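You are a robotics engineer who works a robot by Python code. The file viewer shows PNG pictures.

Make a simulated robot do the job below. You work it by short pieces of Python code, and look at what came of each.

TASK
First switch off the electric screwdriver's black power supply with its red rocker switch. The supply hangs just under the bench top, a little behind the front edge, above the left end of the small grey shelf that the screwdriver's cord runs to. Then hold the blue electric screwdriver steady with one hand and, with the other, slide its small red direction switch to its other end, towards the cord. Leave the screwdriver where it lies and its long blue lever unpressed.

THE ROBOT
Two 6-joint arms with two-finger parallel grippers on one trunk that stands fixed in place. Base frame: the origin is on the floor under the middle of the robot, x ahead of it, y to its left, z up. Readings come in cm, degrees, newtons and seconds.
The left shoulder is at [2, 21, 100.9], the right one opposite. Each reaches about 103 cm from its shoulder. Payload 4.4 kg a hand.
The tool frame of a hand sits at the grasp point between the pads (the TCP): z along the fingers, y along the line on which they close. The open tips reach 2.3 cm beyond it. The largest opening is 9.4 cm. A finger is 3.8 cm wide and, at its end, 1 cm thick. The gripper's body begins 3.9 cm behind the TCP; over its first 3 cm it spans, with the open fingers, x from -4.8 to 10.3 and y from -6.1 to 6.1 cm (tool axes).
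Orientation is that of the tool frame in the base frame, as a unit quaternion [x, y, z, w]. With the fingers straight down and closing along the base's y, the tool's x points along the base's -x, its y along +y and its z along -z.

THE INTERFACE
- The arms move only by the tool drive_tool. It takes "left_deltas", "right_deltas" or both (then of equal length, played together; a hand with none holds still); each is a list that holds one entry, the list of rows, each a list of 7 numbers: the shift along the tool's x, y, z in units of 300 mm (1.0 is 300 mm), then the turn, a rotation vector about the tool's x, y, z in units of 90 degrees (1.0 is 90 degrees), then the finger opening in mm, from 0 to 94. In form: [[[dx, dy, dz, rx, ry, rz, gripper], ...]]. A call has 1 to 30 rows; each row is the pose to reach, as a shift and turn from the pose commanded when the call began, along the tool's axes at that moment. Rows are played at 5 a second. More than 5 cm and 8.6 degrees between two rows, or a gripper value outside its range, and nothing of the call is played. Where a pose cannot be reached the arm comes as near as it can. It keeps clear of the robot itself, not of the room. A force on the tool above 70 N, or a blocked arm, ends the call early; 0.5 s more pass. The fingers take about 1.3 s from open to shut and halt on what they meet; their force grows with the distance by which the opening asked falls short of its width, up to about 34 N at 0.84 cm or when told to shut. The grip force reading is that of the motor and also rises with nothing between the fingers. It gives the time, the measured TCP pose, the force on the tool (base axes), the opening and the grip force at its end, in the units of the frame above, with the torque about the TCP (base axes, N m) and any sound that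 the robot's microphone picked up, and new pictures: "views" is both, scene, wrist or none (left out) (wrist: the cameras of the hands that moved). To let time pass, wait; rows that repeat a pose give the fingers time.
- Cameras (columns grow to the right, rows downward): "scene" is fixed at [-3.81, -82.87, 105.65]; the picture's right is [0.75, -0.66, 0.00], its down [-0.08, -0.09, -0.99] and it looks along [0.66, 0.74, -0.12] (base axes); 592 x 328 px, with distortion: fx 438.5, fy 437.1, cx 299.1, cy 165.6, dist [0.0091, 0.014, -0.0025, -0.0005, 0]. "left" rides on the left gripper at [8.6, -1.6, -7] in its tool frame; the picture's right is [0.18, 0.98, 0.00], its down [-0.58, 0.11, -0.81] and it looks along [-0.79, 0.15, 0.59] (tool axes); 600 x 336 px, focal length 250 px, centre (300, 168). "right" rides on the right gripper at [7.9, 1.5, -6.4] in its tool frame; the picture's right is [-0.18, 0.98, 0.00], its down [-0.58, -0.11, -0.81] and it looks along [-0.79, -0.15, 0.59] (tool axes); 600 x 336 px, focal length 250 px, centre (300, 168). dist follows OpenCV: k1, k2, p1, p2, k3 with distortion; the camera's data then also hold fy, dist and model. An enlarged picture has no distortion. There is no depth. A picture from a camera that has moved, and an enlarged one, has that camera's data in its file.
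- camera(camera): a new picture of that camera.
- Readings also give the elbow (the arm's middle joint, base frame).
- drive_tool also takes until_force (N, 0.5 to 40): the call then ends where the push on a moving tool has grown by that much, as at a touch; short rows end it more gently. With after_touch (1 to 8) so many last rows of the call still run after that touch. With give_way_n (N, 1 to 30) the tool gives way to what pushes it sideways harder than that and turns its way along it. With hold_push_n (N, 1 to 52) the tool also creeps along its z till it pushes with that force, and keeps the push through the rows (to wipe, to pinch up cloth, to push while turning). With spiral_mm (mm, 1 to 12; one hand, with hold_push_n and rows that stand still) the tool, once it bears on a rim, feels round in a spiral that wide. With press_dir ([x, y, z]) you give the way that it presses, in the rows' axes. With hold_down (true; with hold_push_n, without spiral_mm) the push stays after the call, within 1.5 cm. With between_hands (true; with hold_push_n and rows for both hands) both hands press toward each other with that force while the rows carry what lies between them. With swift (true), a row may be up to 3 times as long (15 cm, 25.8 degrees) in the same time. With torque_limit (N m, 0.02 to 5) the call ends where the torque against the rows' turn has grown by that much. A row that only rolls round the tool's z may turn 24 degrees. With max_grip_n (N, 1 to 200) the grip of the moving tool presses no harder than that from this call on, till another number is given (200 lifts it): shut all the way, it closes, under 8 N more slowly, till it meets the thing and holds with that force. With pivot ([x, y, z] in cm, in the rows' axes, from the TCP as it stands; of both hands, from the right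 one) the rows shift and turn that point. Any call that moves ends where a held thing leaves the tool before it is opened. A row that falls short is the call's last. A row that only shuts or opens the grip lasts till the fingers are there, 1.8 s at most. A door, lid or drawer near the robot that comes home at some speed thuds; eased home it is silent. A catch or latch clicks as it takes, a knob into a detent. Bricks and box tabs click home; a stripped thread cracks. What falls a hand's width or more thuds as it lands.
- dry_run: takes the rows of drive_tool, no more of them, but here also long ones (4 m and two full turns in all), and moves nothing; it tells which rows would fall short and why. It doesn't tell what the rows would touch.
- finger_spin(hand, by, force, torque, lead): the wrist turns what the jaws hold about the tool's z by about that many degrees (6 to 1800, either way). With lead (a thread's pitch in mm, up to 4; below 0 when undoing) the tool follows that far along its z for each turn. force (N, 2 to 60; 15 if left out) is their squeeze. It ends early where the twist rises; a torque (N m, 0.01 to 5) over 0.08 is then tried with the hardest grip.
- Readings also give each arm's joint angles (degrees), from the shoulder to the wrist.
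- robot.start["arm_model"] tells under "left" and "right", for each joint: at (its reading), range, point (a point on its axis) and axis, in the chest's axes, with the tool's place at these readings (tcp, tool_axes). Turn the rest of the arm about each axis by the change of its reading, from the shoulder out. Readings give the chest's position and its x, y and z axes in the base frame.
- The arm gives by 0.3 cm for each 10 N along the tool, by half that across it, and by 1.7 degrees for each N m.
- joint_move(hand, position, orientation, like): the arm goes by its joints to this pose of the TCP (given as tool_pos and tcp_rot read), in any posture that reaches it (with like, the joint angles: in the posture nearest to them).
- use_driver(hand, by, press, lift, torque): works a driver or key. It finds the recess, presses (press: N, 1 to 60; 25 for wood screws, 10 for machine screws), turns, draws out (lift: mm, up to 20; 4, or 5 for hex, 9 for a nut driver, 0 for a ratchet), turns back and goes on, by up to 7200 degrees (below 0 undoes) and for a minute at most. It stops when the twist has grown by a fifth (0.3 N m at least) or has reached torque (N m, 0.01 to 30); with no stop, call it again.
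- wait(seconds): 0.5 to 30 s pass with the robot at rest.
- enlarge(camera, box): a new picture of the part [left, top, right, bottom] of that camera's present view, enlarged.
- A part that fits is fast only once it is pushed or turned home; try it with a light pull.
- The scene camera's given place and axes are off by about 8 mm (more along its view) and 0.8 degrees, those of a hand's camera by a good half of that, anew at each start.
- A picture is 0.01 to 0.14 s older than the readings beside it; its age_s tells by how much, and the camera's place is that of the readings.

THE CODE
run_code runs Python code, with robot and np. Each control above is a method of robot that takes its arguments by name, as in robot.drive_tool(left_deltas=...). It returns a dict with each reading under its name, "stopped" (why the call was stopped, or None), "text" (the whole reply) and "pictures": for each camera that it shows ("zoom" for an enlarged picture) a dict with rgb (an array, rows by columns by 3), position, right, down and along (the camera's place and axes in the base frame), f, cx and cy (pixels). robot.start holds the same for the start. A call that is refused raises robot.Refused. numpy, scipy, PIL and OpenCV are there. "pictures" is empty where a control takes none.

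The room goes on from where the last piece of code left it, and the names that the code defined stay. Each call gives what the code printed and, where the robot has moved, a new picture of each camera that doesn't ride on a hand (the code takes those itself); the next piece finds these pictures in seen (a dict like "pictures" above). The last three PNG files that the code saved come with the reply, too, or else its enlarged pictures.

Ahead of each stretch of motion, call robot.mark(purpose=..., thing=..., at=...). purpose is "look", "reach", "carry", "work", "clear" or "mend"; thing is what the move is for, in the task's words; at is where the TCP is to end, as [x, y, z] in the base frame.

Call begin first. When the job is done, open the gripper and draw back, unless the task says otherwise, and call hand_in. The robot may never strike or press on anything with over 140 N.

Request:
begin()

```text
The code runs in /workdir/runs/start0.
time: 0.0
left_tool_pos: [57.98, 30.71, 108.57]
left_tcp_rot: [0.0, 1.0, 0.0, 0.0]
left_ft_force: [-0.5, -0.9, -1.1]
left_wrist_torque: [0.01, 0.02, -0.03]
left_grip_width: 9.41
left_gripper_force: 0.0
left_joint angles: [-6.3, 21.6, 0.0, 102.0, -23.0, 60.8, 18.4]
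left_elbow: [22.83, 33.24, 141.11]
right_tool_pos: [63.38, -24.17, 101.9]
right_tcp_rot: [0.0, 1.0, 0.001, -0.001]
right_ft_force: [-1.0, 0.8, 0.8]
right_wrist_torque: [-0.01, 0.03, 0.0]
right_grip_width: 9.4
right_gripper_force: 0.0
right_joint angles: [-9.2, 32.1, 0.0, 98.3, -24.3, 55.4, 24.2]
right_elbow: [30.08, -29.43, 137.65]
chest position: [-0.0, -0.07, 100.97]
chest axes: [[1.0, 0.0, 0.0], [0.0, 1.0, 0.0], [0.0, 0.0, 1.0]]
at 0 s; pictures: scene
```

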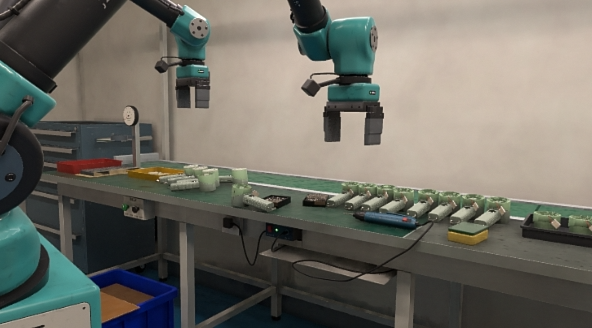

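```python
from PIL import Image
print(robot.start.keys())
print(robot.start['arm_model'])
def sv(p,name,scale=1):
    im=Image.fromarray(p['rgb'])
    if scale!=1: im=im.resize((int(im.width*scale),int(im.height*scale)),Image.LANCZOS)
    im.save(name)
a=robot.enlarge(camera='scene',box=[200,180,460,324]); print(a['text']); 
z0=a['pictures']['zoom']; sv(z0,'a.png',2); print({k:v for k,v in z0.items() if k!='rgb'}, z0['rgb'].shape)
L0=robot.camera(camera='left')['pictures']['left']; sv(L0,'l.png',2)
R0=robot.camera(camera='right')['pictures']['right']; sv(R0,'r.png',2)
print({k:v for k,v in R0.items() if k!='rgb'})
```

```text
dict_keys(['stopped', 'text', 'time', 'left_tool_pos', 'left_tcp_rot', 'left_ft_force', 'left_wrist_torque', 'left_grip_width', 'left_gripper_force', 'left_joint angles', 'left_elbow', 'right_tool_pos', 'right_tcp_rot', 'right_ft_force', 'right_wrist_torque', 'right_grip_width', 'right_gripper_force', 'right_joint angles', 'right_elbow', 'chest position', 'chest axes', 'pictures', 'arm_model'])
{'left': {'at': [-6.29, 21.6, 0.0, 101.99, -22.96, 60.75, 18.37], 'range': [[-129.0, 129.0], [-84.0, 118.0], [0.0, 0.0], [2.0, 147.0], [-164.0, 164.0], [-115.0, 115.0], [-172.0, 172.0]], 'point': [[2.0, 14.84, -16.77], [2.0, 20.96, 0.0], [7.13, 24.9, 12.45], [22.9, 33.19, 40.21], [34.97, 30.86, 37.72], [58.06, 30.63, 25.41], [58.06, 30.62, 18.41]], 'axis': [[0.0, 0.3429, 0.9394], [0.1096, 0.9337, -0.3408], [0.0, 0.0, 0.0], [0.1096, 0.9337, -0.3408], [-0.828, 0.2754, 0.4884], [0.3154, 0.949, -0.0004], [-0.0001, 0.0005, 1.0]], 'slides': [False, False, False, False, False, False, False], 'tcp': [58.06, 30.62, 7.71], 'tool_axes': [[-1.0, 0.0002, -0.0001], [0.0002, 1.0, -0.0005], [0.0001, -0.0005, -1.0]]}, 'right': {'at': [-9.23, 32.12, 0.0, 98.33, -24.27, 55.41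, 24.17], 'range': [[-129.0, 129.0], [-84.0, 118.0], [0.0, 0.0], [2.0, 147.0], [-164.0, 164.0], [-115.0, 115.0], [-172.0, 172.0]], 'point': [[2.0, -14.84, -16.77], [2.0, -20.96, 0.0], [9.36, -23.91, 11.57], [29.97, -29.52, 36.71], [41.5, -26.2, 33.06], [63.31, -24.15, 18.77], [63.31, -24.15, 11.77]], 'axis': [[0.0, 0.3429, -0.9394], [-0.1604, 0.9272, 0.3385], [0.0, 0.0, 0.0], [-0.1604, 0.9272, 0.3385], [0.7511, 0.3371, -0.5676], [-0.4094, 0.9123, 0.0001], [0.0, 0.0001, -1.0]], 'slides': [False, False, False, False, False, False, False], 'tcp': [63.31, -24.15, 1.07], 'tool_axes': [[-1.0, 0.0, 0.0], [0.0, 1.0, 0.0001], [0.0, 0.0001, -1.0]]}}
2.27 times; it has an f, cx and cy of its own
{'position': array([ -3.81, -82.87, 105.65]), 'right': array([ 0.7487, -0.6629,  0.    ]), 'down': array([-0.078 , -0.088 , -0.9931]), 'along': array([ 0.6583,  0.7435, -0.1176]), 'f': 995.3, 'cx': 225.8, 'cy': -33.0, 'age_s': 0.117} (328, 592, 3)
{'position': array([ 55.41, -22.7 , 108.37]), 'right': array([1.836e-01, 9.830e-01, 3.000e-04]), 'down': array([ 0.5825, -0.1091,  0.8055]), 'along': array([ 0.7918, -0.1477, -0.5926]), 'f': 249.5, 'cx': 300.0, 'cy': 168.0, 'age_s': 0.116}
at 0 s; pictures: a.png, l.png, r.png
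```

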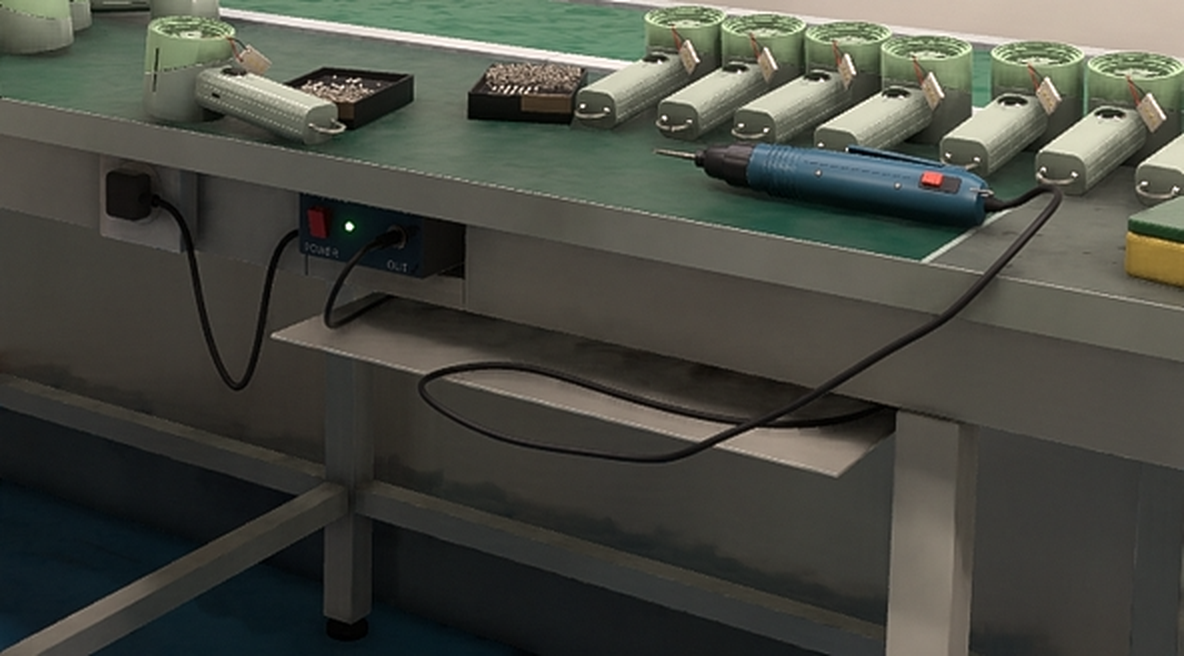

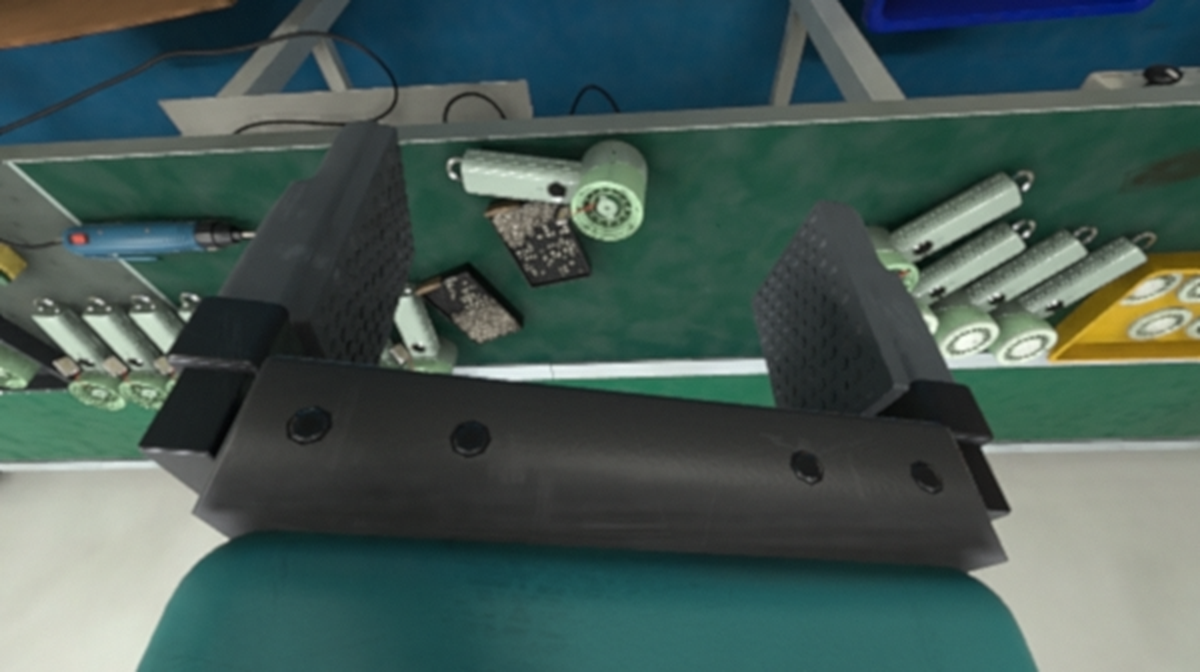

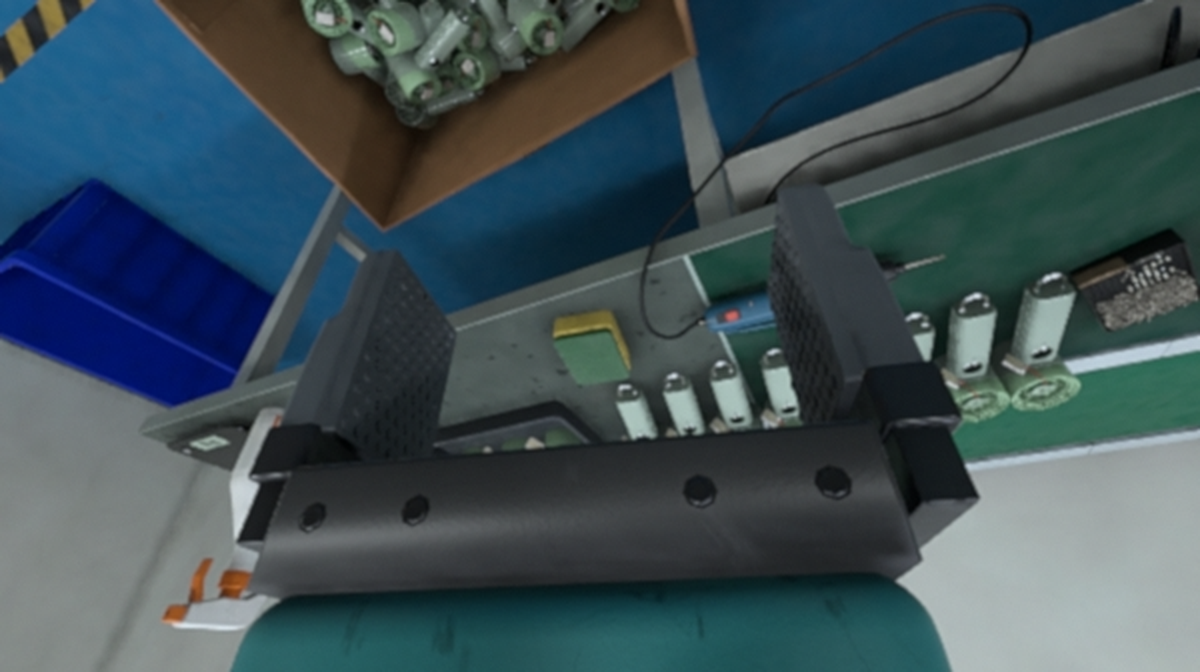

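```python
def zoom(cam,box,name=None,scale=2):
    a=robot.enlarge(camera=cam,box=box); p=a['pictures']['zoom']
    if name: sv(p,name,scale)
    print(a['text'],p['rgb'].shape,p['f'],p['cx'],p['cy'])
    return p
zs=zoom('scene',[250,208,330,252],'a.png')
zd=zoom('scene',[345,195,435,245],'b.png')
zl=zoom('left',[15,85,140,155],'c.png')
```

```text
7.39 times; it has an f, cx and cy of its own (328, 592, 3) 3242.3 363.3 -314.0
6.54 times; it has an f, cx and cy of its own (328, 592, 3) 2866.5 -298.2 -193.1
4.80 times; it has an f, cx and cy of its own (336, 600, 3) 1197.4 1368.0 398.4
at 0 s; pictures: a.png, b.png, c.png
```

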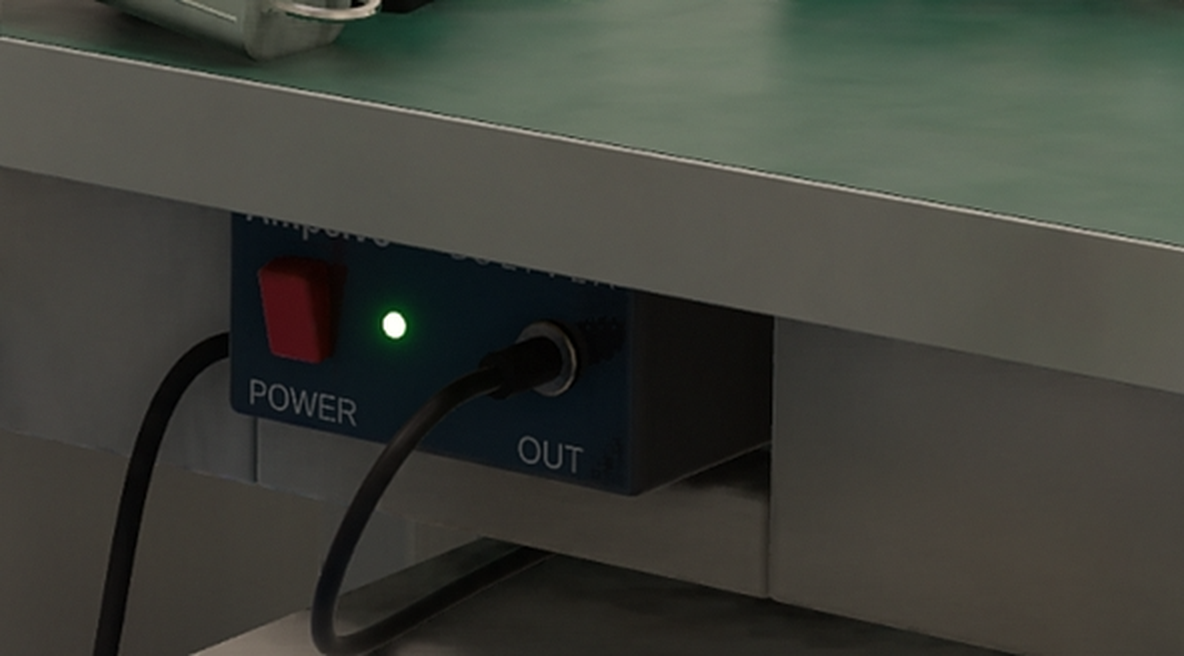

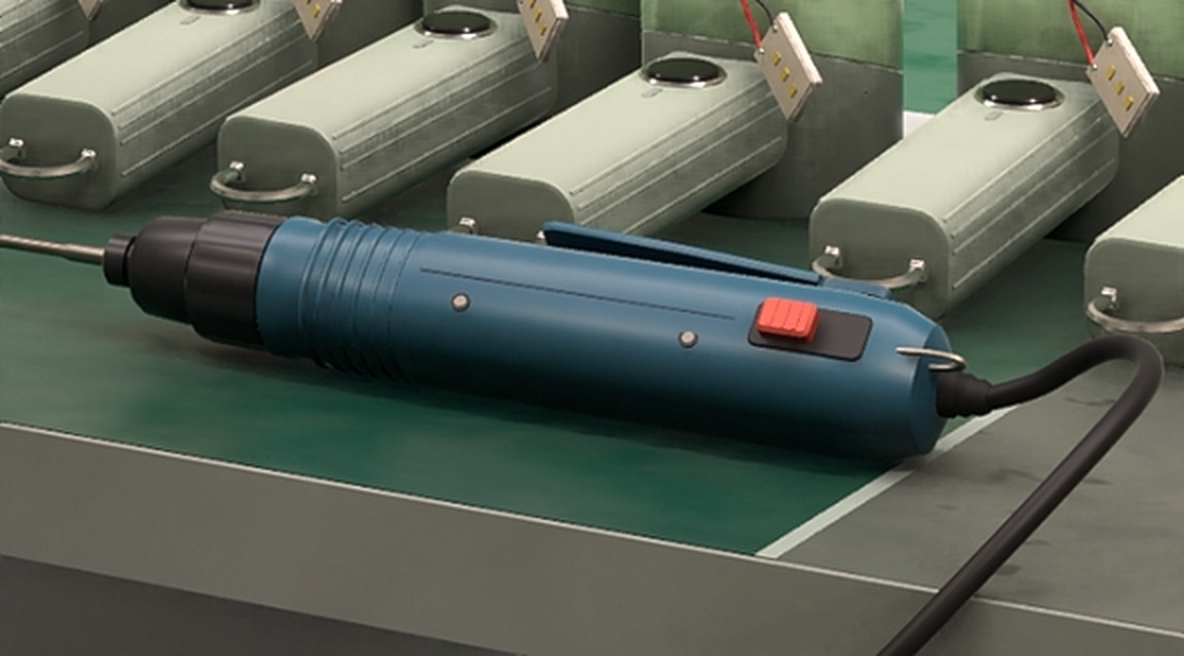

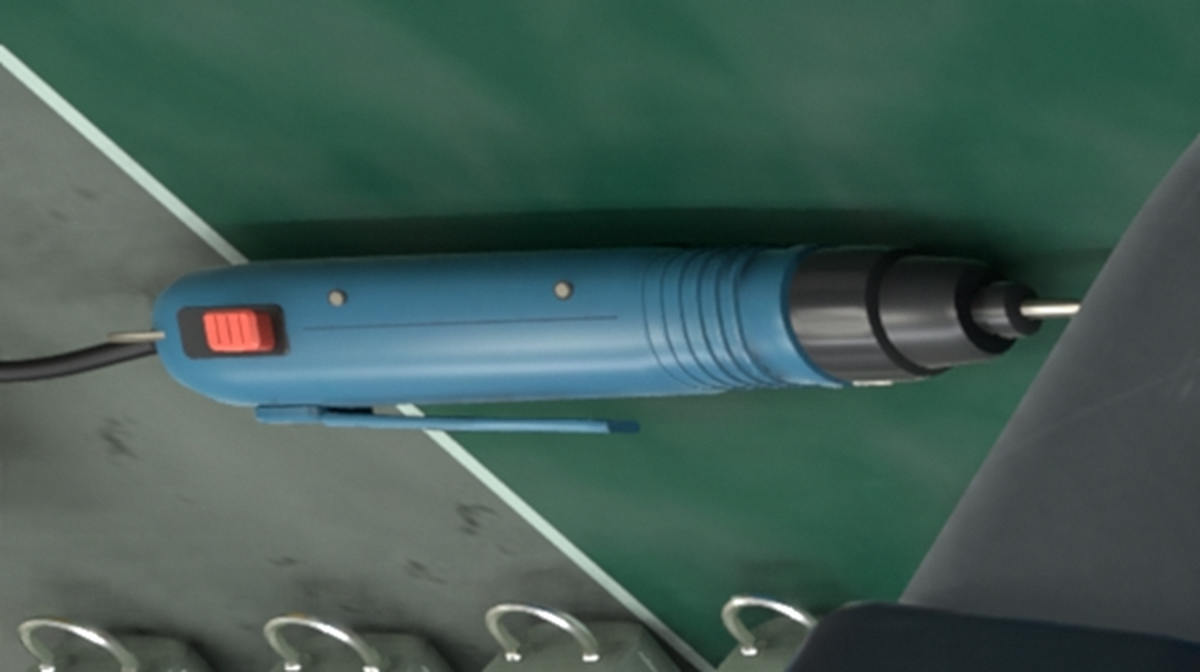

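```python
zr=zoom('right',[320,110,480,200],'a.png')
zr2=zoom('right',[335,140,405,180],'b.png')
zl2=zoom('left',[190,30,340,114],'c.png')
print({k:v for k,v in zl2.items() if k!='rgb'})
```

```text
3.73 times; it has an f, cx and cy of its own (336, 600, 3) 931.3 -73.3 216.5
8.40 times; it has an f, cx and cy of its own (336, 600, 3) 2095.5 -288.0 235.2
4.00 times; it has an f, cx and cy of its own (336, 600, 3) 997.9 440.0 552.0
{'position': array([ 49.49,  29.08, 115.44]), 'right': array([-0.1836,  0.983 ,  0.001 ]), 'down': array([0.5822, 0.1079, 0.8059]), 'along': array([ 0.7921,  0.1486, -0.592 ]), 'f': 997.9, 'cx': 440.0, 'cy': 552.0, 'age_s': 0.107}
at 0 s; pictures: a.png, b.png, c.png
```

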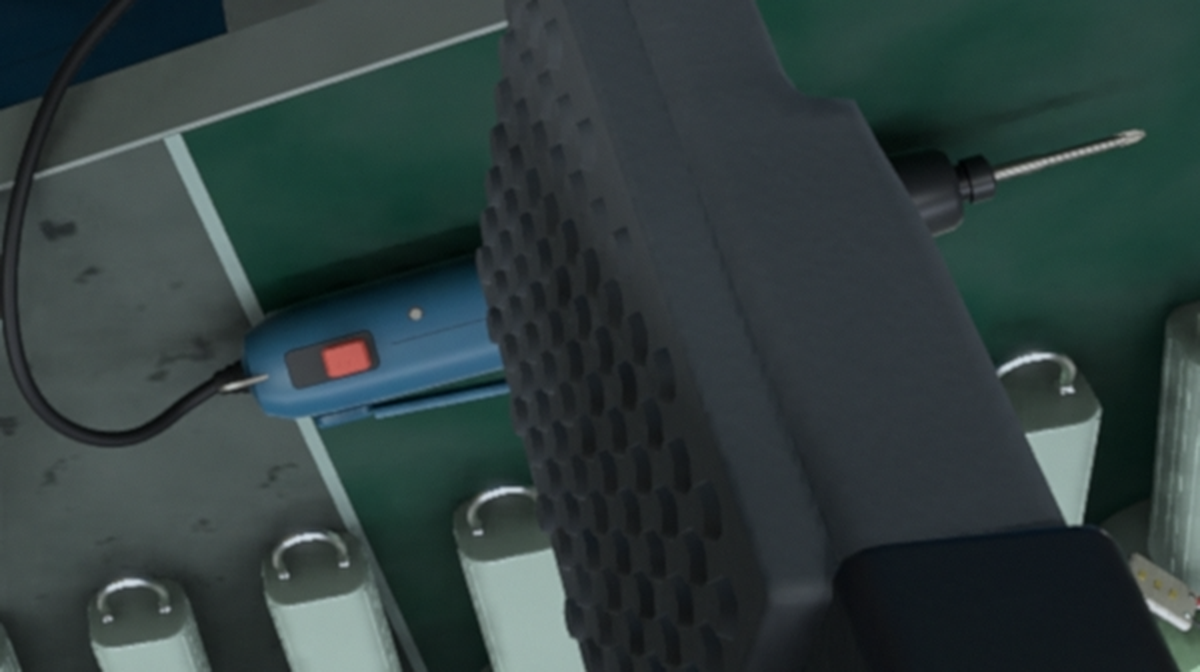

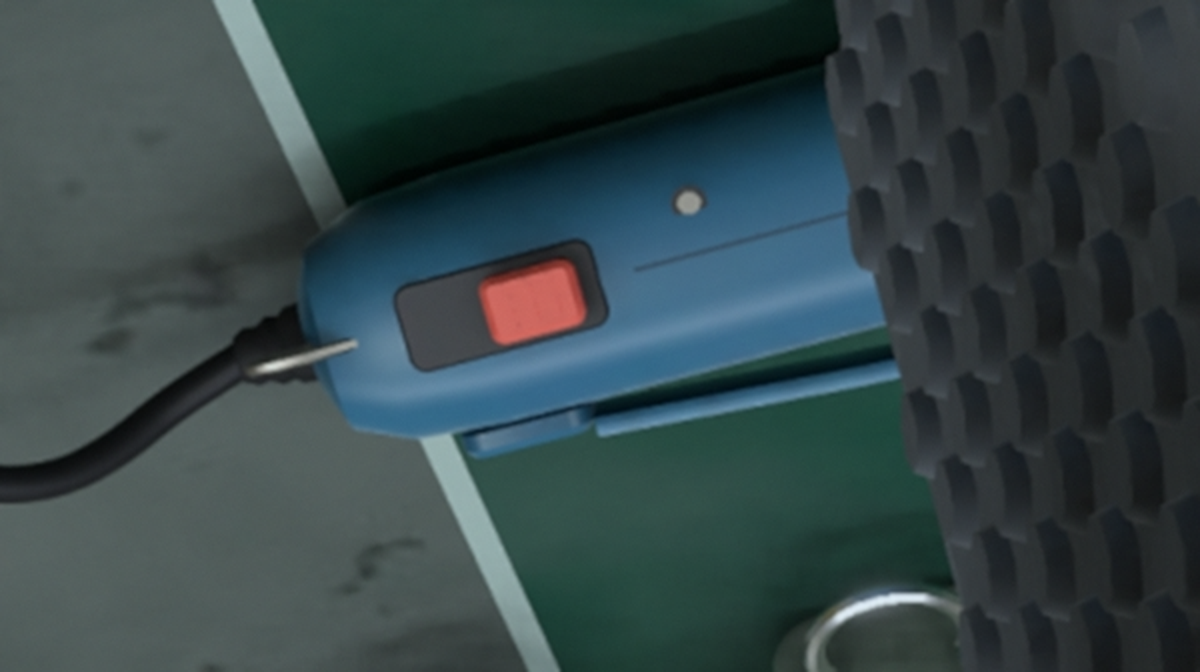

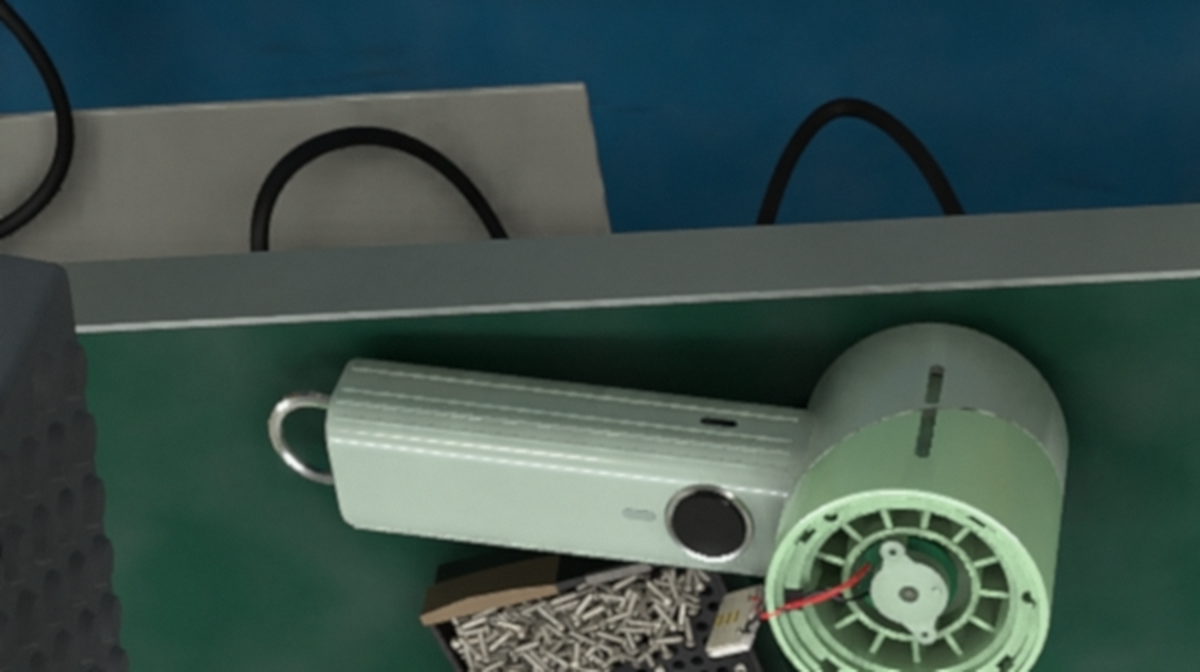

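```python
np.set_printoptions(precision=2,suppress=True)
def ray(p,u,v,s=2):
    u=u/s; v=v/s
    d=p['along']+p['right']*(u-p['cx'])/p['f']+p['down']*(v-p['cy'])/p['f']
    return np.array(p['position'],float),d/np.linalg.norm(d)
def tri(*rs):
    A=np.zeros((3,3));b=np.zeros(3)
    for o,d in rs:
        M=np.eye(3)-np.outer(d,d);A+=M;b+=M@o
    x=np.linalg.solve(A,b)
    return x,np.array([np.linalg.norm(np.cross(x-o,d)) for o,d in rs])
def hit(r,ax,val):
    o,d=r; return o+d*(val-o[ax])/d[ax]
def proj(p,X,s=2):
    d=np.array(X)-p['position']; z=d@p['along']
    return np.array([p['cx']+p['f']*(d@p['right'])/z,p['cy']+p['f']*(d@p['down'])/z])*s
print('slider',tri(ray(zd,783,316),ray(zl,232,331),ray(zr2,533,304)))
print('slider LR',tri(ray(zl,232,331),ray(zr2,533,304)))
print('screw1',tri(ray(zd,688,339),ray(zl,337,298),ray(zr2,688,202)))
print('screw1 LR',tri(ray(zl,337,298),ray(zr2,688,202)))
print('screw2',tri(ray(zd,460,302),ray(zl,563,290)))
print('tip',tri(ray(z0,656,152),ray(zr,1145,134)))
print('bit base',tri(ray(zd,104,259),ray(zl,1025,310),ray(zr,995,176)))
print('lever tip',tri(ray(zd,546,228),ray(zl,625,428)))
print('mat corner',tri(ray(zd,765,556),ray(zr,172,135),ray(L0,10,162)))
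print('shelf left corner',tri(ray(z0,272,336),ray(zl2,584,84)))
print('shelf right corner',tri(ray(z0,838,475),ray(L0,160,101),ray(R0,722,160)))
print('fan ring',tri(ray(z0,345,128),ray(zl2,272,430)))
print('fan button',tri(ray(z0,233,71),ray(zl2,709,523)))
```

```text
slider (array([ 93.54, -16.44,  78.03]), array([0.81, 0.44, 1.2 ]))
slider LR (array([ 94.47, -17.01,  77.64]), array([0.7, 0.7]))
screw1 (array([ 92.98, -14.59,  77.26]), array([0.84, 0.45, 1.23]))
screw1 LR (array([ 93.94, -15.16,  76.82]), array([0.71, 0.71]))
screw2 (array([91.21, -9.2 , 77.17]), array([0.12, 0.12]))
tip (array([90.21,  1.81, 76.93]), array([1.13, 1.13]))
bit base (array([91.15, -0.78, 76.65]), array([1.17, 0.32, 1.43]))
lever tip (array([94.29, -9.  , 78.2 ]), array([0.05, 0.05]))
mat corner (array([ 87.58, -20.3 ,  74.97]), array([0.8 , 1.33, 0.59]))
shelf left corner (array([76.91, 26.52, 61.5 ]), array([0.59, 0.59]))
shelf right corner (array([ 88.31, -14.67,  60.66]), array([1.13, 0.47, 1.54]))
fan ring (array([78.44, 20.78, 76.86]), array([0.11, 0.11]))
fan button (array([76.56, 30.65, 79.78]), array([0.4, 0.4]))
at 0 s; pictures: none, as the robot has not moved
```

```python
s1=zoom('scene',[215,165,335,231],'a.png')
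s2=zoom('scene',[315,170,435,236],'b.png')
s3=zoom('scene',[405,180,525,246],'c.png')
```

```text
4.93 times; it has an f, cx and cy of its own (328, 592, 3) 2163.1 414.5 3.4
4.93 times; it has an f, cx and cy of its own (328, 592, 3) 2163.1 -78.4 -21.3
4.95 times; it has an f, cx and cy of its own (328, 592, 3) 2170.1 -523.7 -71.8
at 0 s; pictures: a.png, b.png, c.png
```

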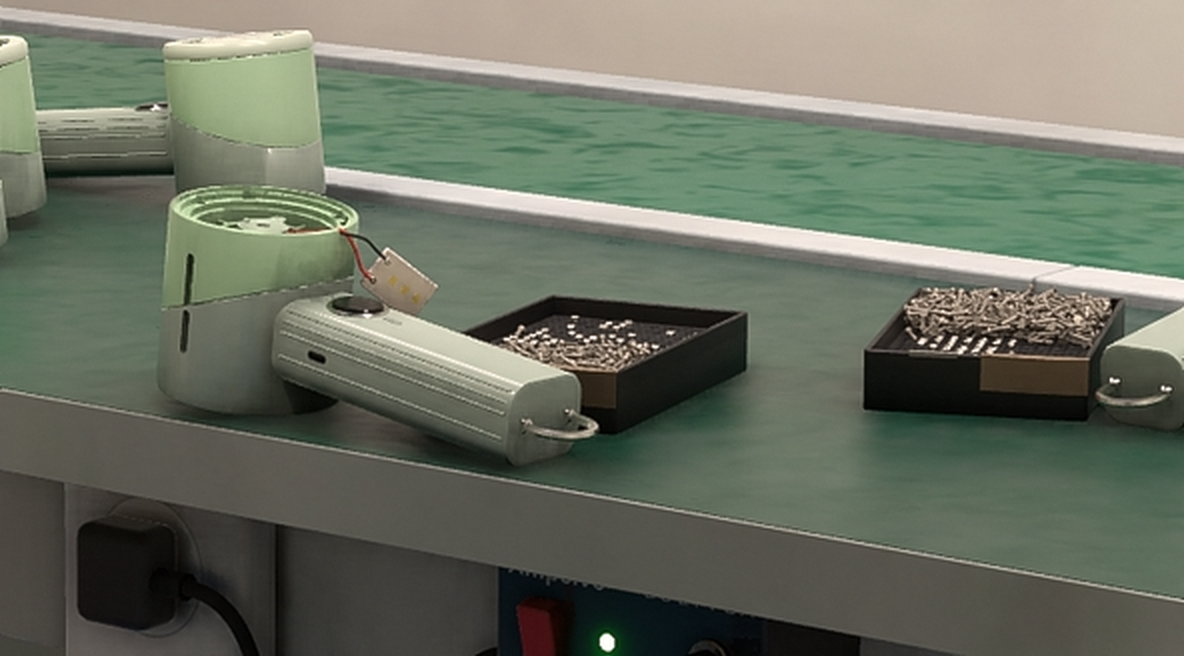

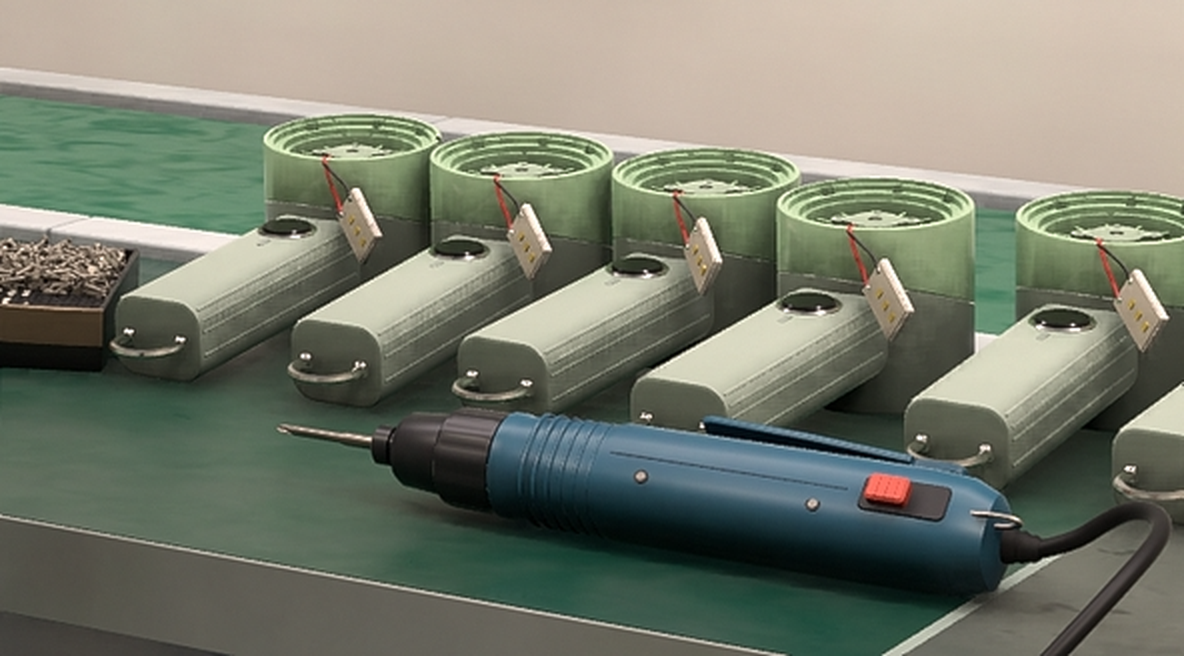

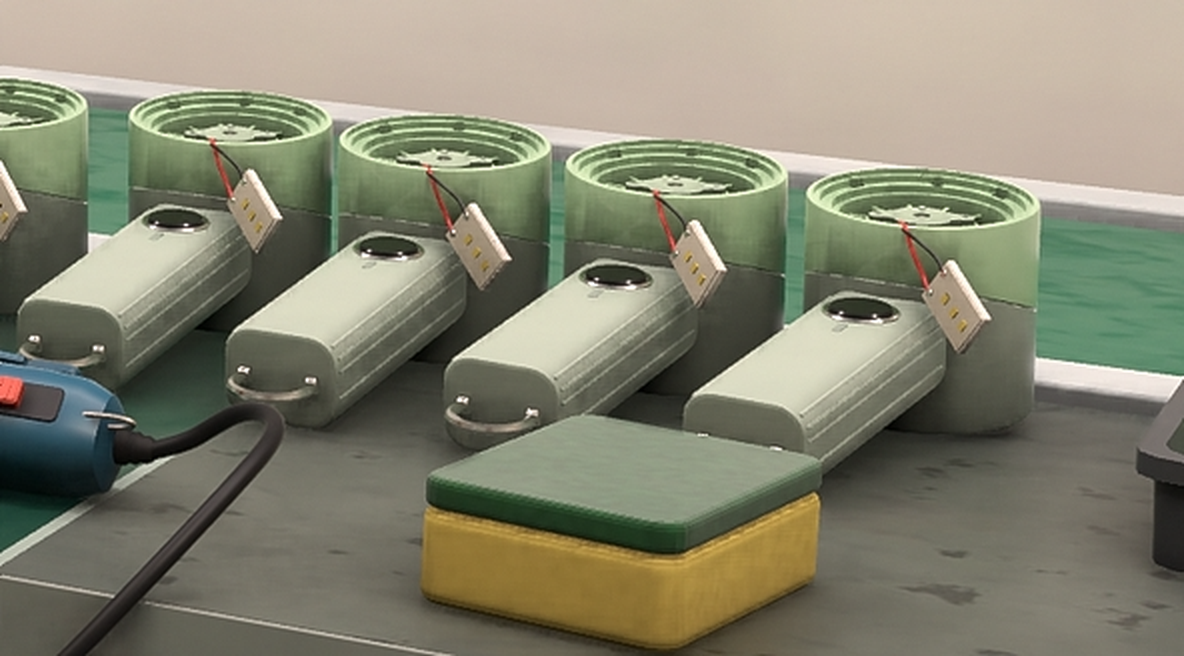

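```python
r1=zoom('right',[440,105,600,215],'a.png')
r2=zoom('right',[260,135,410,225],'b.png')
l1=zoom('left',[0,110,130,210],'c.png')
```

```text
3.05 times; it has an f, cx and cy of its own (336, 600, 3) 762.0 -316.4 192.4
3.73 times; it has an f, cx and cy of its own (336, 600, 3) 931.3 169.3 123.2
3.36 times; it has an f, cx and cy of its own (336, 600, 3) 838.2 1008.0 194.9
at 0 s; pictures: a.png, b.png, c.png
```

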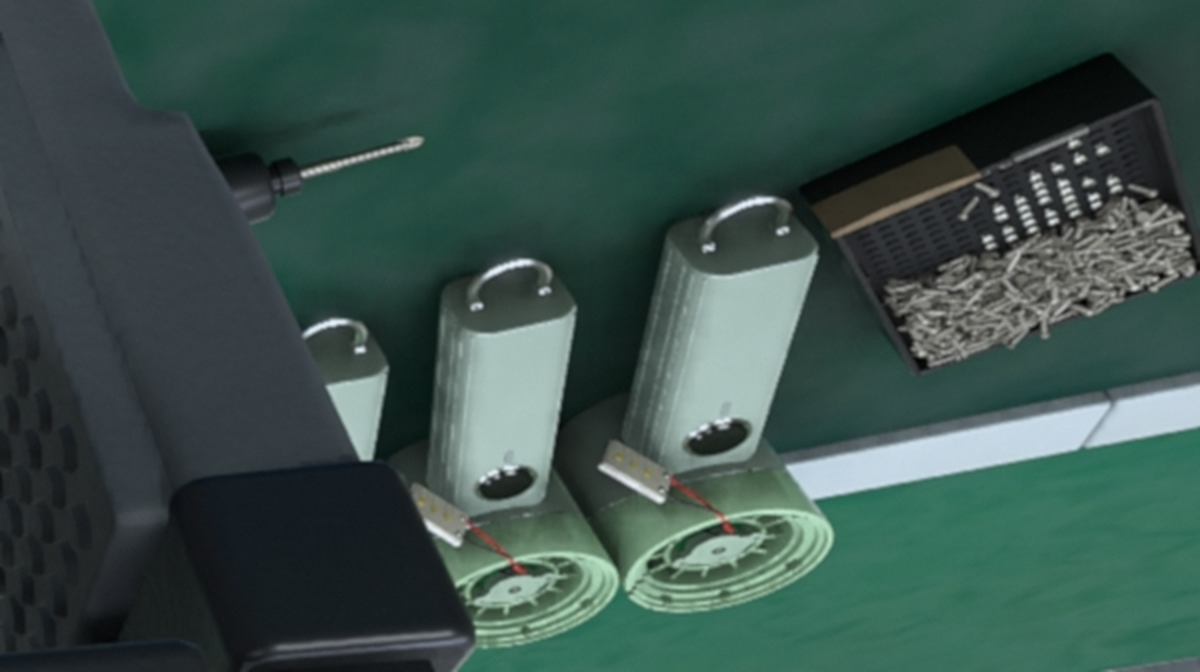

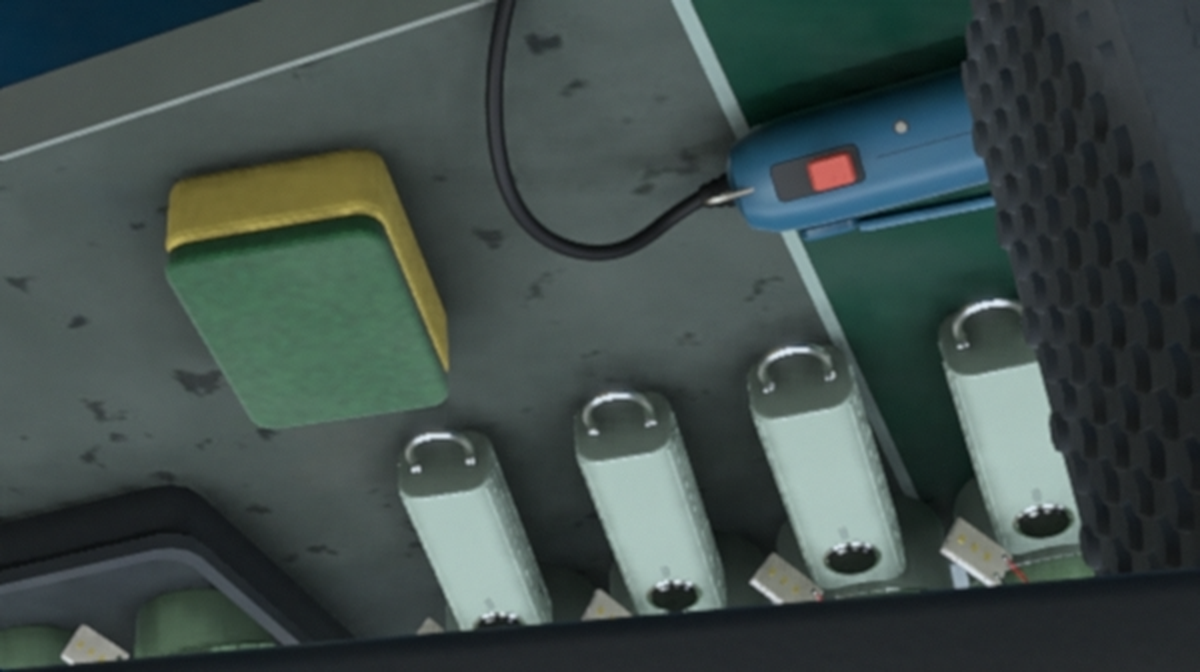

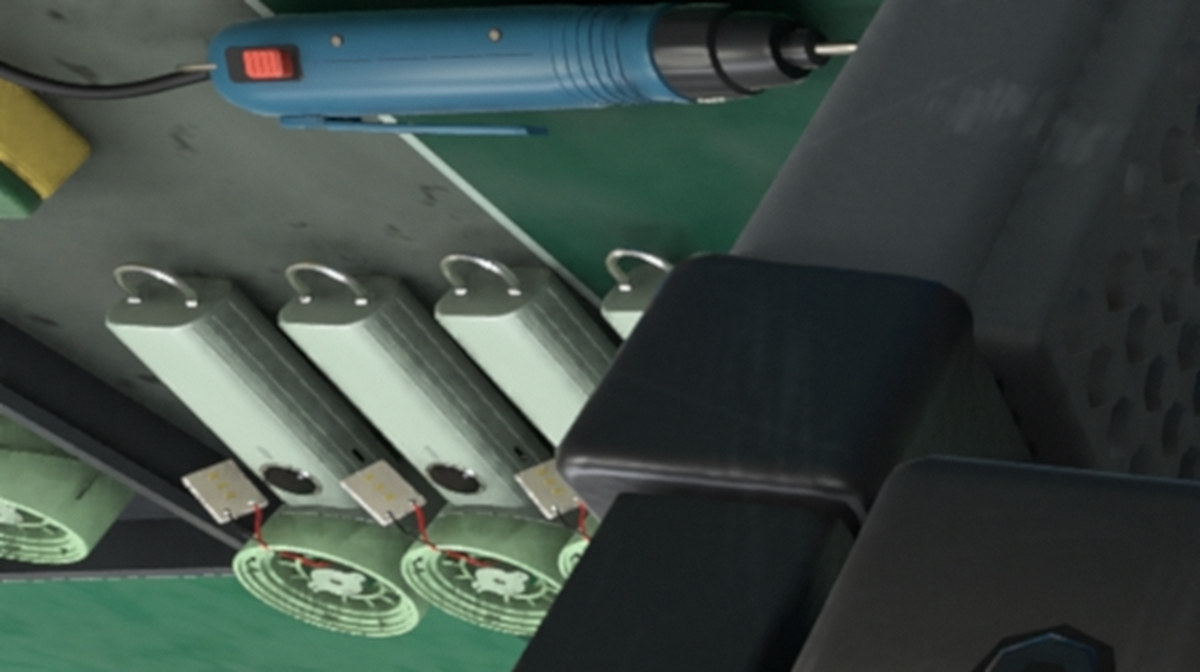

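```python
l2=zoom('left',[180,85,340,190],'a.png')
l3=zoom('left',[425,70,600,190],'b.png')
s4=zoom('scene',[115,150,235,216],'c.png')
```

```text
3.20 times; it has an f, cx and cy of its own (336, 600, 3) 798.3 428.0 265.6
2.80 times; it has an f, cx and cy of its own (336, 600, 3) 698.5 -240.0 274.4
4.95 times; it has an f, cx and cy of its own (328, 592, 3) 2170.1 908.7 77.2
at 0 s; pictures: a.png, b.png, c.png
```

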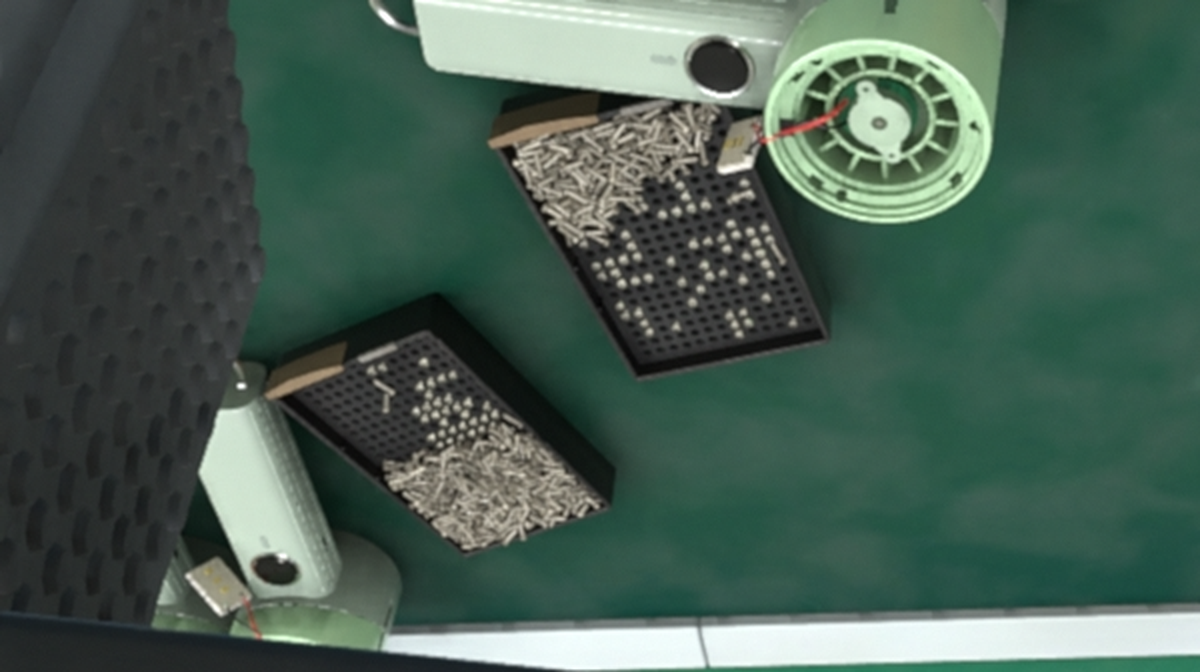

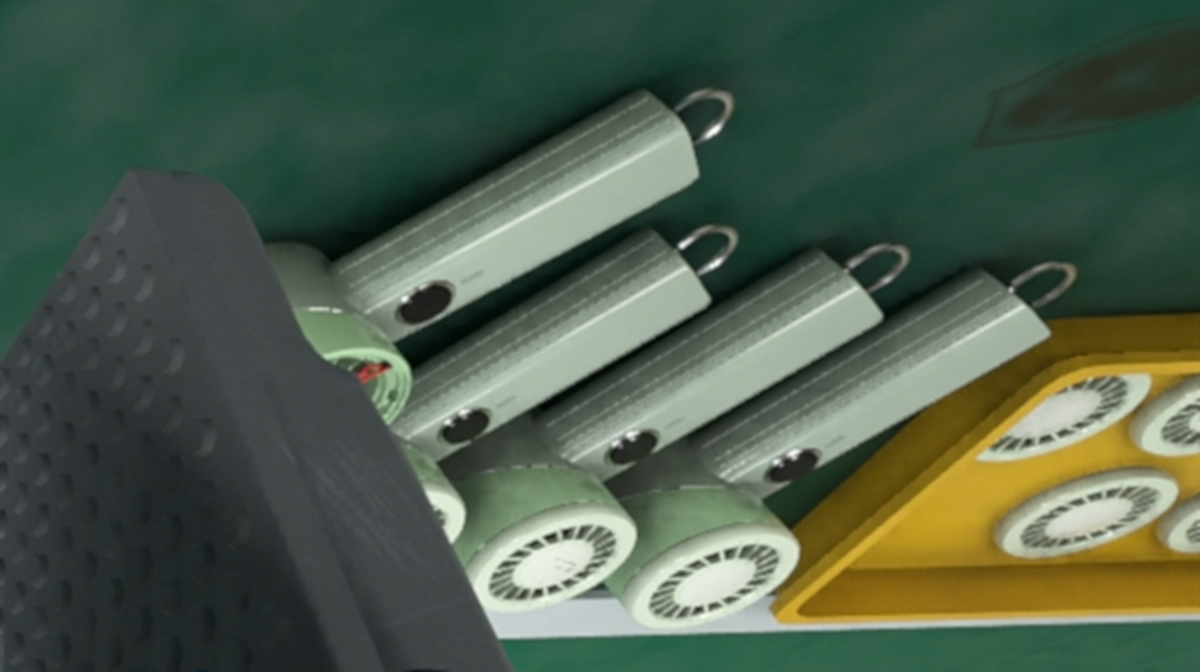

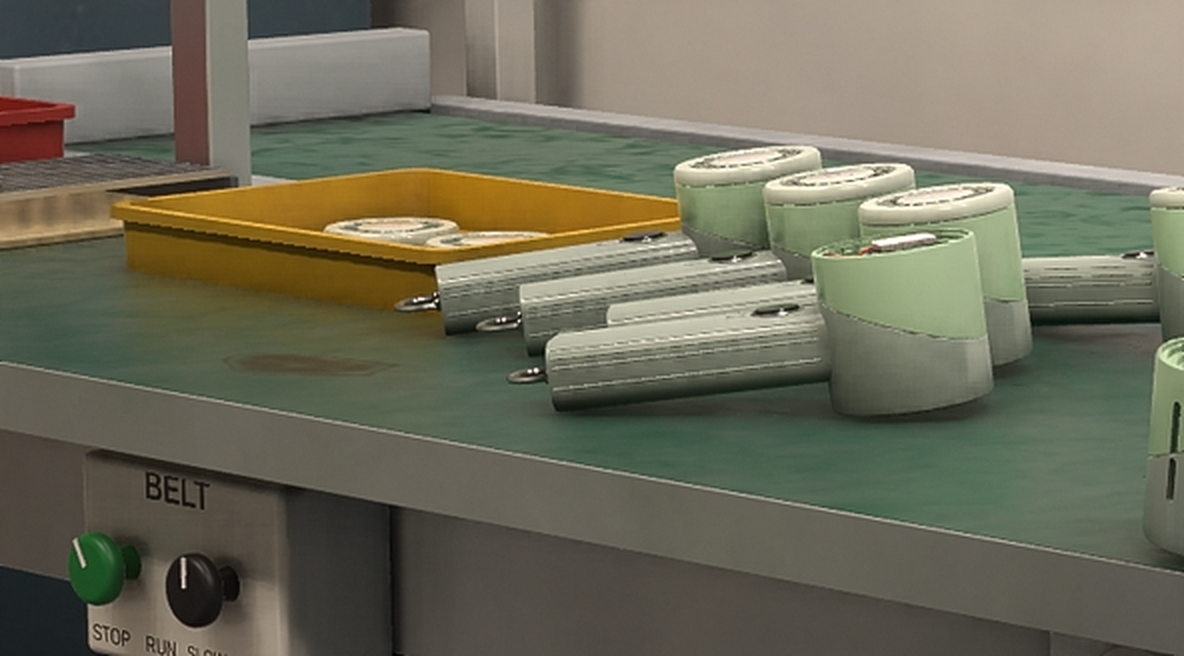

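```python
from scipy.spatial.transform import Rotation as Rot
from scipy.optimize import least_squares
for p in [z0,zs,zd,s1,s2,s3,s4]: p['cam']='scene'
for p in [L0,zl,zl2,l1,l2,l3]: p['cam']='left'
for p in [R0,zr,zr2,r1,r2]: p['cam']='right'
def zoom(cam,box,name=None,scale=2):
    a=robot.enlarge(camera=cam,box=[int(round(b)) for b in box]); p=a['pictures']['zoom']; p['cam']=cam
    if name: sv(p,name,scale)
    return p
def cam(c,name=None):
    p=robot.camera(camera=c)['pictures'][c]; p['cam']=c
    if name: sv(p,name,2)
    return p
OFF={c:np.zeros(6) for c in ['scene','left','right']}
def corr(p,off=None):
    o=(off or OFF)[p['cam']]
    M=np.array([p['right'],p['down'],p['along']]).T
    M2=M@Rot.from_rotvec(np.radians(o[3:])).as_matrix()
    q=dict(p); q['position']=p['position']+M@o[:3]; q['right'],q['down'],q['along']=M2.T
    return q
obs={
'slider':[(zd,783,316),(zl,232,331),(zr2,533,304)],
'screw1':[(zd,688,339),(zl,337,298),(zr2,688,202)],
'screw2':[(zd,460,302),(zl,563,290)],
'tip':[(s2,277,429),(zr,1145,134)],
'bitbase':[(s2,375,443),(zl,1025,310),(zr,993,176)],
'levertip':[(zd,546,230),(zl,625,428)],
'mat':[(zd,765,556),(zr,172,135)],
'shelfL':[(z0,272,336),(zl2,584,84)],
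'fanbtn':[(s1,357,304),(zl2,709,523)],
'fanusb':[(s1,316,357),(zl2,718,422)],
'b1':[(s2,287,226),(r1,717,437),(l2,275,569)],
'b2':[(s2,461,247),(r1,506,483)],
'b5':[(s3,175,218),(r2,1043,521)],
'b6':[(s3,388,246),(r2,851,558)],
'b7':[(s3,615,275),(r2,673,596),(l1,453,479)],
'b8':[(s3,862,308),(l1,291,480)],
'trayA1':[(s1,746,312),(l2,639,378)],
'trayA2':[(s1,554,296),(l2,829,339)],
'trayB1':[(s1,864,350),(l2,429,332),(r1,1155,99)],
'trayB1b':[(s1,864,409),(l2,438,292),(r1,1110,53)],
'tape':[(s1,980,390),(l2,347,343),(r1,955,145)],
'seam':[(s1,1033,280),(l2,700,626),(r1,1113,402)],
'c1':[(s4,777,310),(l3,426,303)],
'c3':[(s4,727,257),(l3,633,447)],
'c4':[(s4,643,236),(l3,793,466)],
}
def ba(obs,extra=None,verbose=True):
    names=list(obs)
    X0=[tri(*[ray(corr(p),u,v) for p,u,v in obs[n]])[0] for n in names]
    cs=['scene','left','right']
    sig={'scene':np.array([.5,.5,.8,.5,.5,.5]),'left':np.array([.28,.28,.4,.28,.28,.28]),'right':np.array([.28,.28,.4,.28,.28,.28])}
    def res(x):
        off={c:x[6*i:6*i+6] for i,c in enumerate(cs)}
        P={n:x[18+3*i:21+3*i] for i,n in enumerate(names)}
        r=[off[c]/sig[c] for c in cs]
        cache={}
        for n in names:
            for p,u,v in obs[n]:
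                if id(p) not in cache: cache[id(p)]=corr(p,off)
                dist=np.linalg.norm(P[n]-p['position'])
                s=np.hypot(2.0,2*p['f']*0.03/dist)
                r.append((proj(cache[id(p)],P[n])-[u,v])/s)
        if extra: r.append(np.array(extra(off,P)))
        return np.concatenate(r)
    x0=np.concatenate([OFF[c] for c in cs]+X0)
    s=least_squares(res,x0,loss='soft_l1')
    for i,c in enumerate(cs): OFF[c]=s.x[6*i:6*i+6]
    cov=np.linalg.inv(s.jac.T@s.jac); sd=np.sqrt(np.diag(cov))
    P={n:s.x[18+3*i:21+3*i] for i,n in enumerate(names)}
    print('cost',s.cost,OFF)
    if verbose:
      for i,n in enumerate(names): print(n,P[n],'sd',sd[18+3*i:21+3*i],[np.round(np.linalg.norm(proj(corr(p),P[n])-[u,v]),1).item() for p,u,v in obs[n]])
    return P
def extra(off,P):
    bs=[P[k][2] for k in ['b1','b2','b5','b6','b7','b8']]
    return list((np.array(bs)-np.mean(bs))/0.15)+[(P['trayA1'][2]-P['trayB1'][2])/.1,(P['trayA2'][2]-P['trayB1'][2])/.1,(P['mat'][2]-P['trayB1b'][2])/.1]
P=ba(obs,extra)
g1=zoom('scene',[300,85,420,155],'a.png')
g2=zoom('scene',[150,65,240,115],'b.png')
```

```text
cost 16.27676349401146 {'scene': array([ 0.99,  0.16,  0.16, -0.22,  0.31, -0.9 ]), 'left': array([-0.01,  0.33,  0.13,  0.04,  0.3 , -0.58]), 'right': array([ 0.01, -0.51, -1.49,  0.11, -0.33,  0.3 ])}
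slider [ 94.97 -16.81  77.4 ] sd [0.66 0.31 0.48] [2.0, 0.2, 2.0]
screw1 [ 94.35 -14.91  76.62] sd [0.66 0.3  0.48] [0.5, 0.4, 0.8]
screw2 [93.11 -9.98 76.63] sd [0.64 0.3  0.48] [0.0, 0.0]
tip [91.72  2.48 75.89] sd [0.64 0.31 0.49] [0.4, 0.3]
bitbase [92.37 -0.86 76.05] sd [0.62 0.29 0.48] [2.3, 1.0, 0.6]
levertip [96.29 -9.75 77.66] sd [0.66 0.31 0.48] [1.9, 1.7]
mat [ 88.71 -20.85  74.39] sd [0.65 0.3  0.48] [0.7, 0.9]
shelfL [78.77 26.23 59.98] sd [0.57 0.33 0.54] [0.0, 0.0]
fanbtn [78.6  30.7  78.34] sd [0.56 0.33 0.46] [1.4, 1.0]
fanusb [76.99 30.63 76.82] sd [0.55 0.33 0.46] [0.3, 0.2]
b1 [106.82  16.04  78.33] sd [0.69 0.38 0.5 ] [1.0, 1.2, 0.3]
b2 [108.71   9.88  78.33] sd [0.76 0.42 0.52] [1.9, 1.8]
b5 [114.81  -9.5   78.34] sd [0.79 0.39 0.52] [0.5, 0.6]
b6 [116.37 -15.93  78.34] sd [0.81 0.4  0.53] [0.5, 0.6]
b7 [118.11 -22.33  78.37] sd [0.81 0.4  0.52] [0.8, 0.7, 1.0]
b8 [119.67 -29.    78.34] sd [0.84 0.42 0.53] [0.1, 0.2]
trayA1 [94.52 29.63 76.37] sd [0.64 0.38 0.49] [1.2, 1.4]
trayA2 [91.07 36.11 76.36] sd [0.62 0.4  0.49] [0.8, 0.9]
trayB1 [93.43 22.13 76.38] sd [0.62 0.34 0.48] [2.1, 0.7, 0.8]
trayB1b [93.43 22.15 74.4 ] sd [0.62 0.35 0.49] [1.0, 0.7, 0.6]
tape [95.78 18.98 75.29] sd [0.63 0.34 0.49] [1.1, 1.7, 0.3]
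seam [112.97  34.    74.86] sd [0.75 0.47 0.54] [1.4, 0.6, 0.8]
c1 [78.35 68.13 78.25] sd [0.65 0.64 0.5 ] [0.6, 0.5]
c3 [83.66 82.04 78.24] sd [0.74 0.83 0.53] [2.3, 1.4]
c4 [83.44 89.5  78.27] sd [0.77 0.94 0.55] [0.7, 0.5]
at 0 s; pictures: a.png, b.png
```

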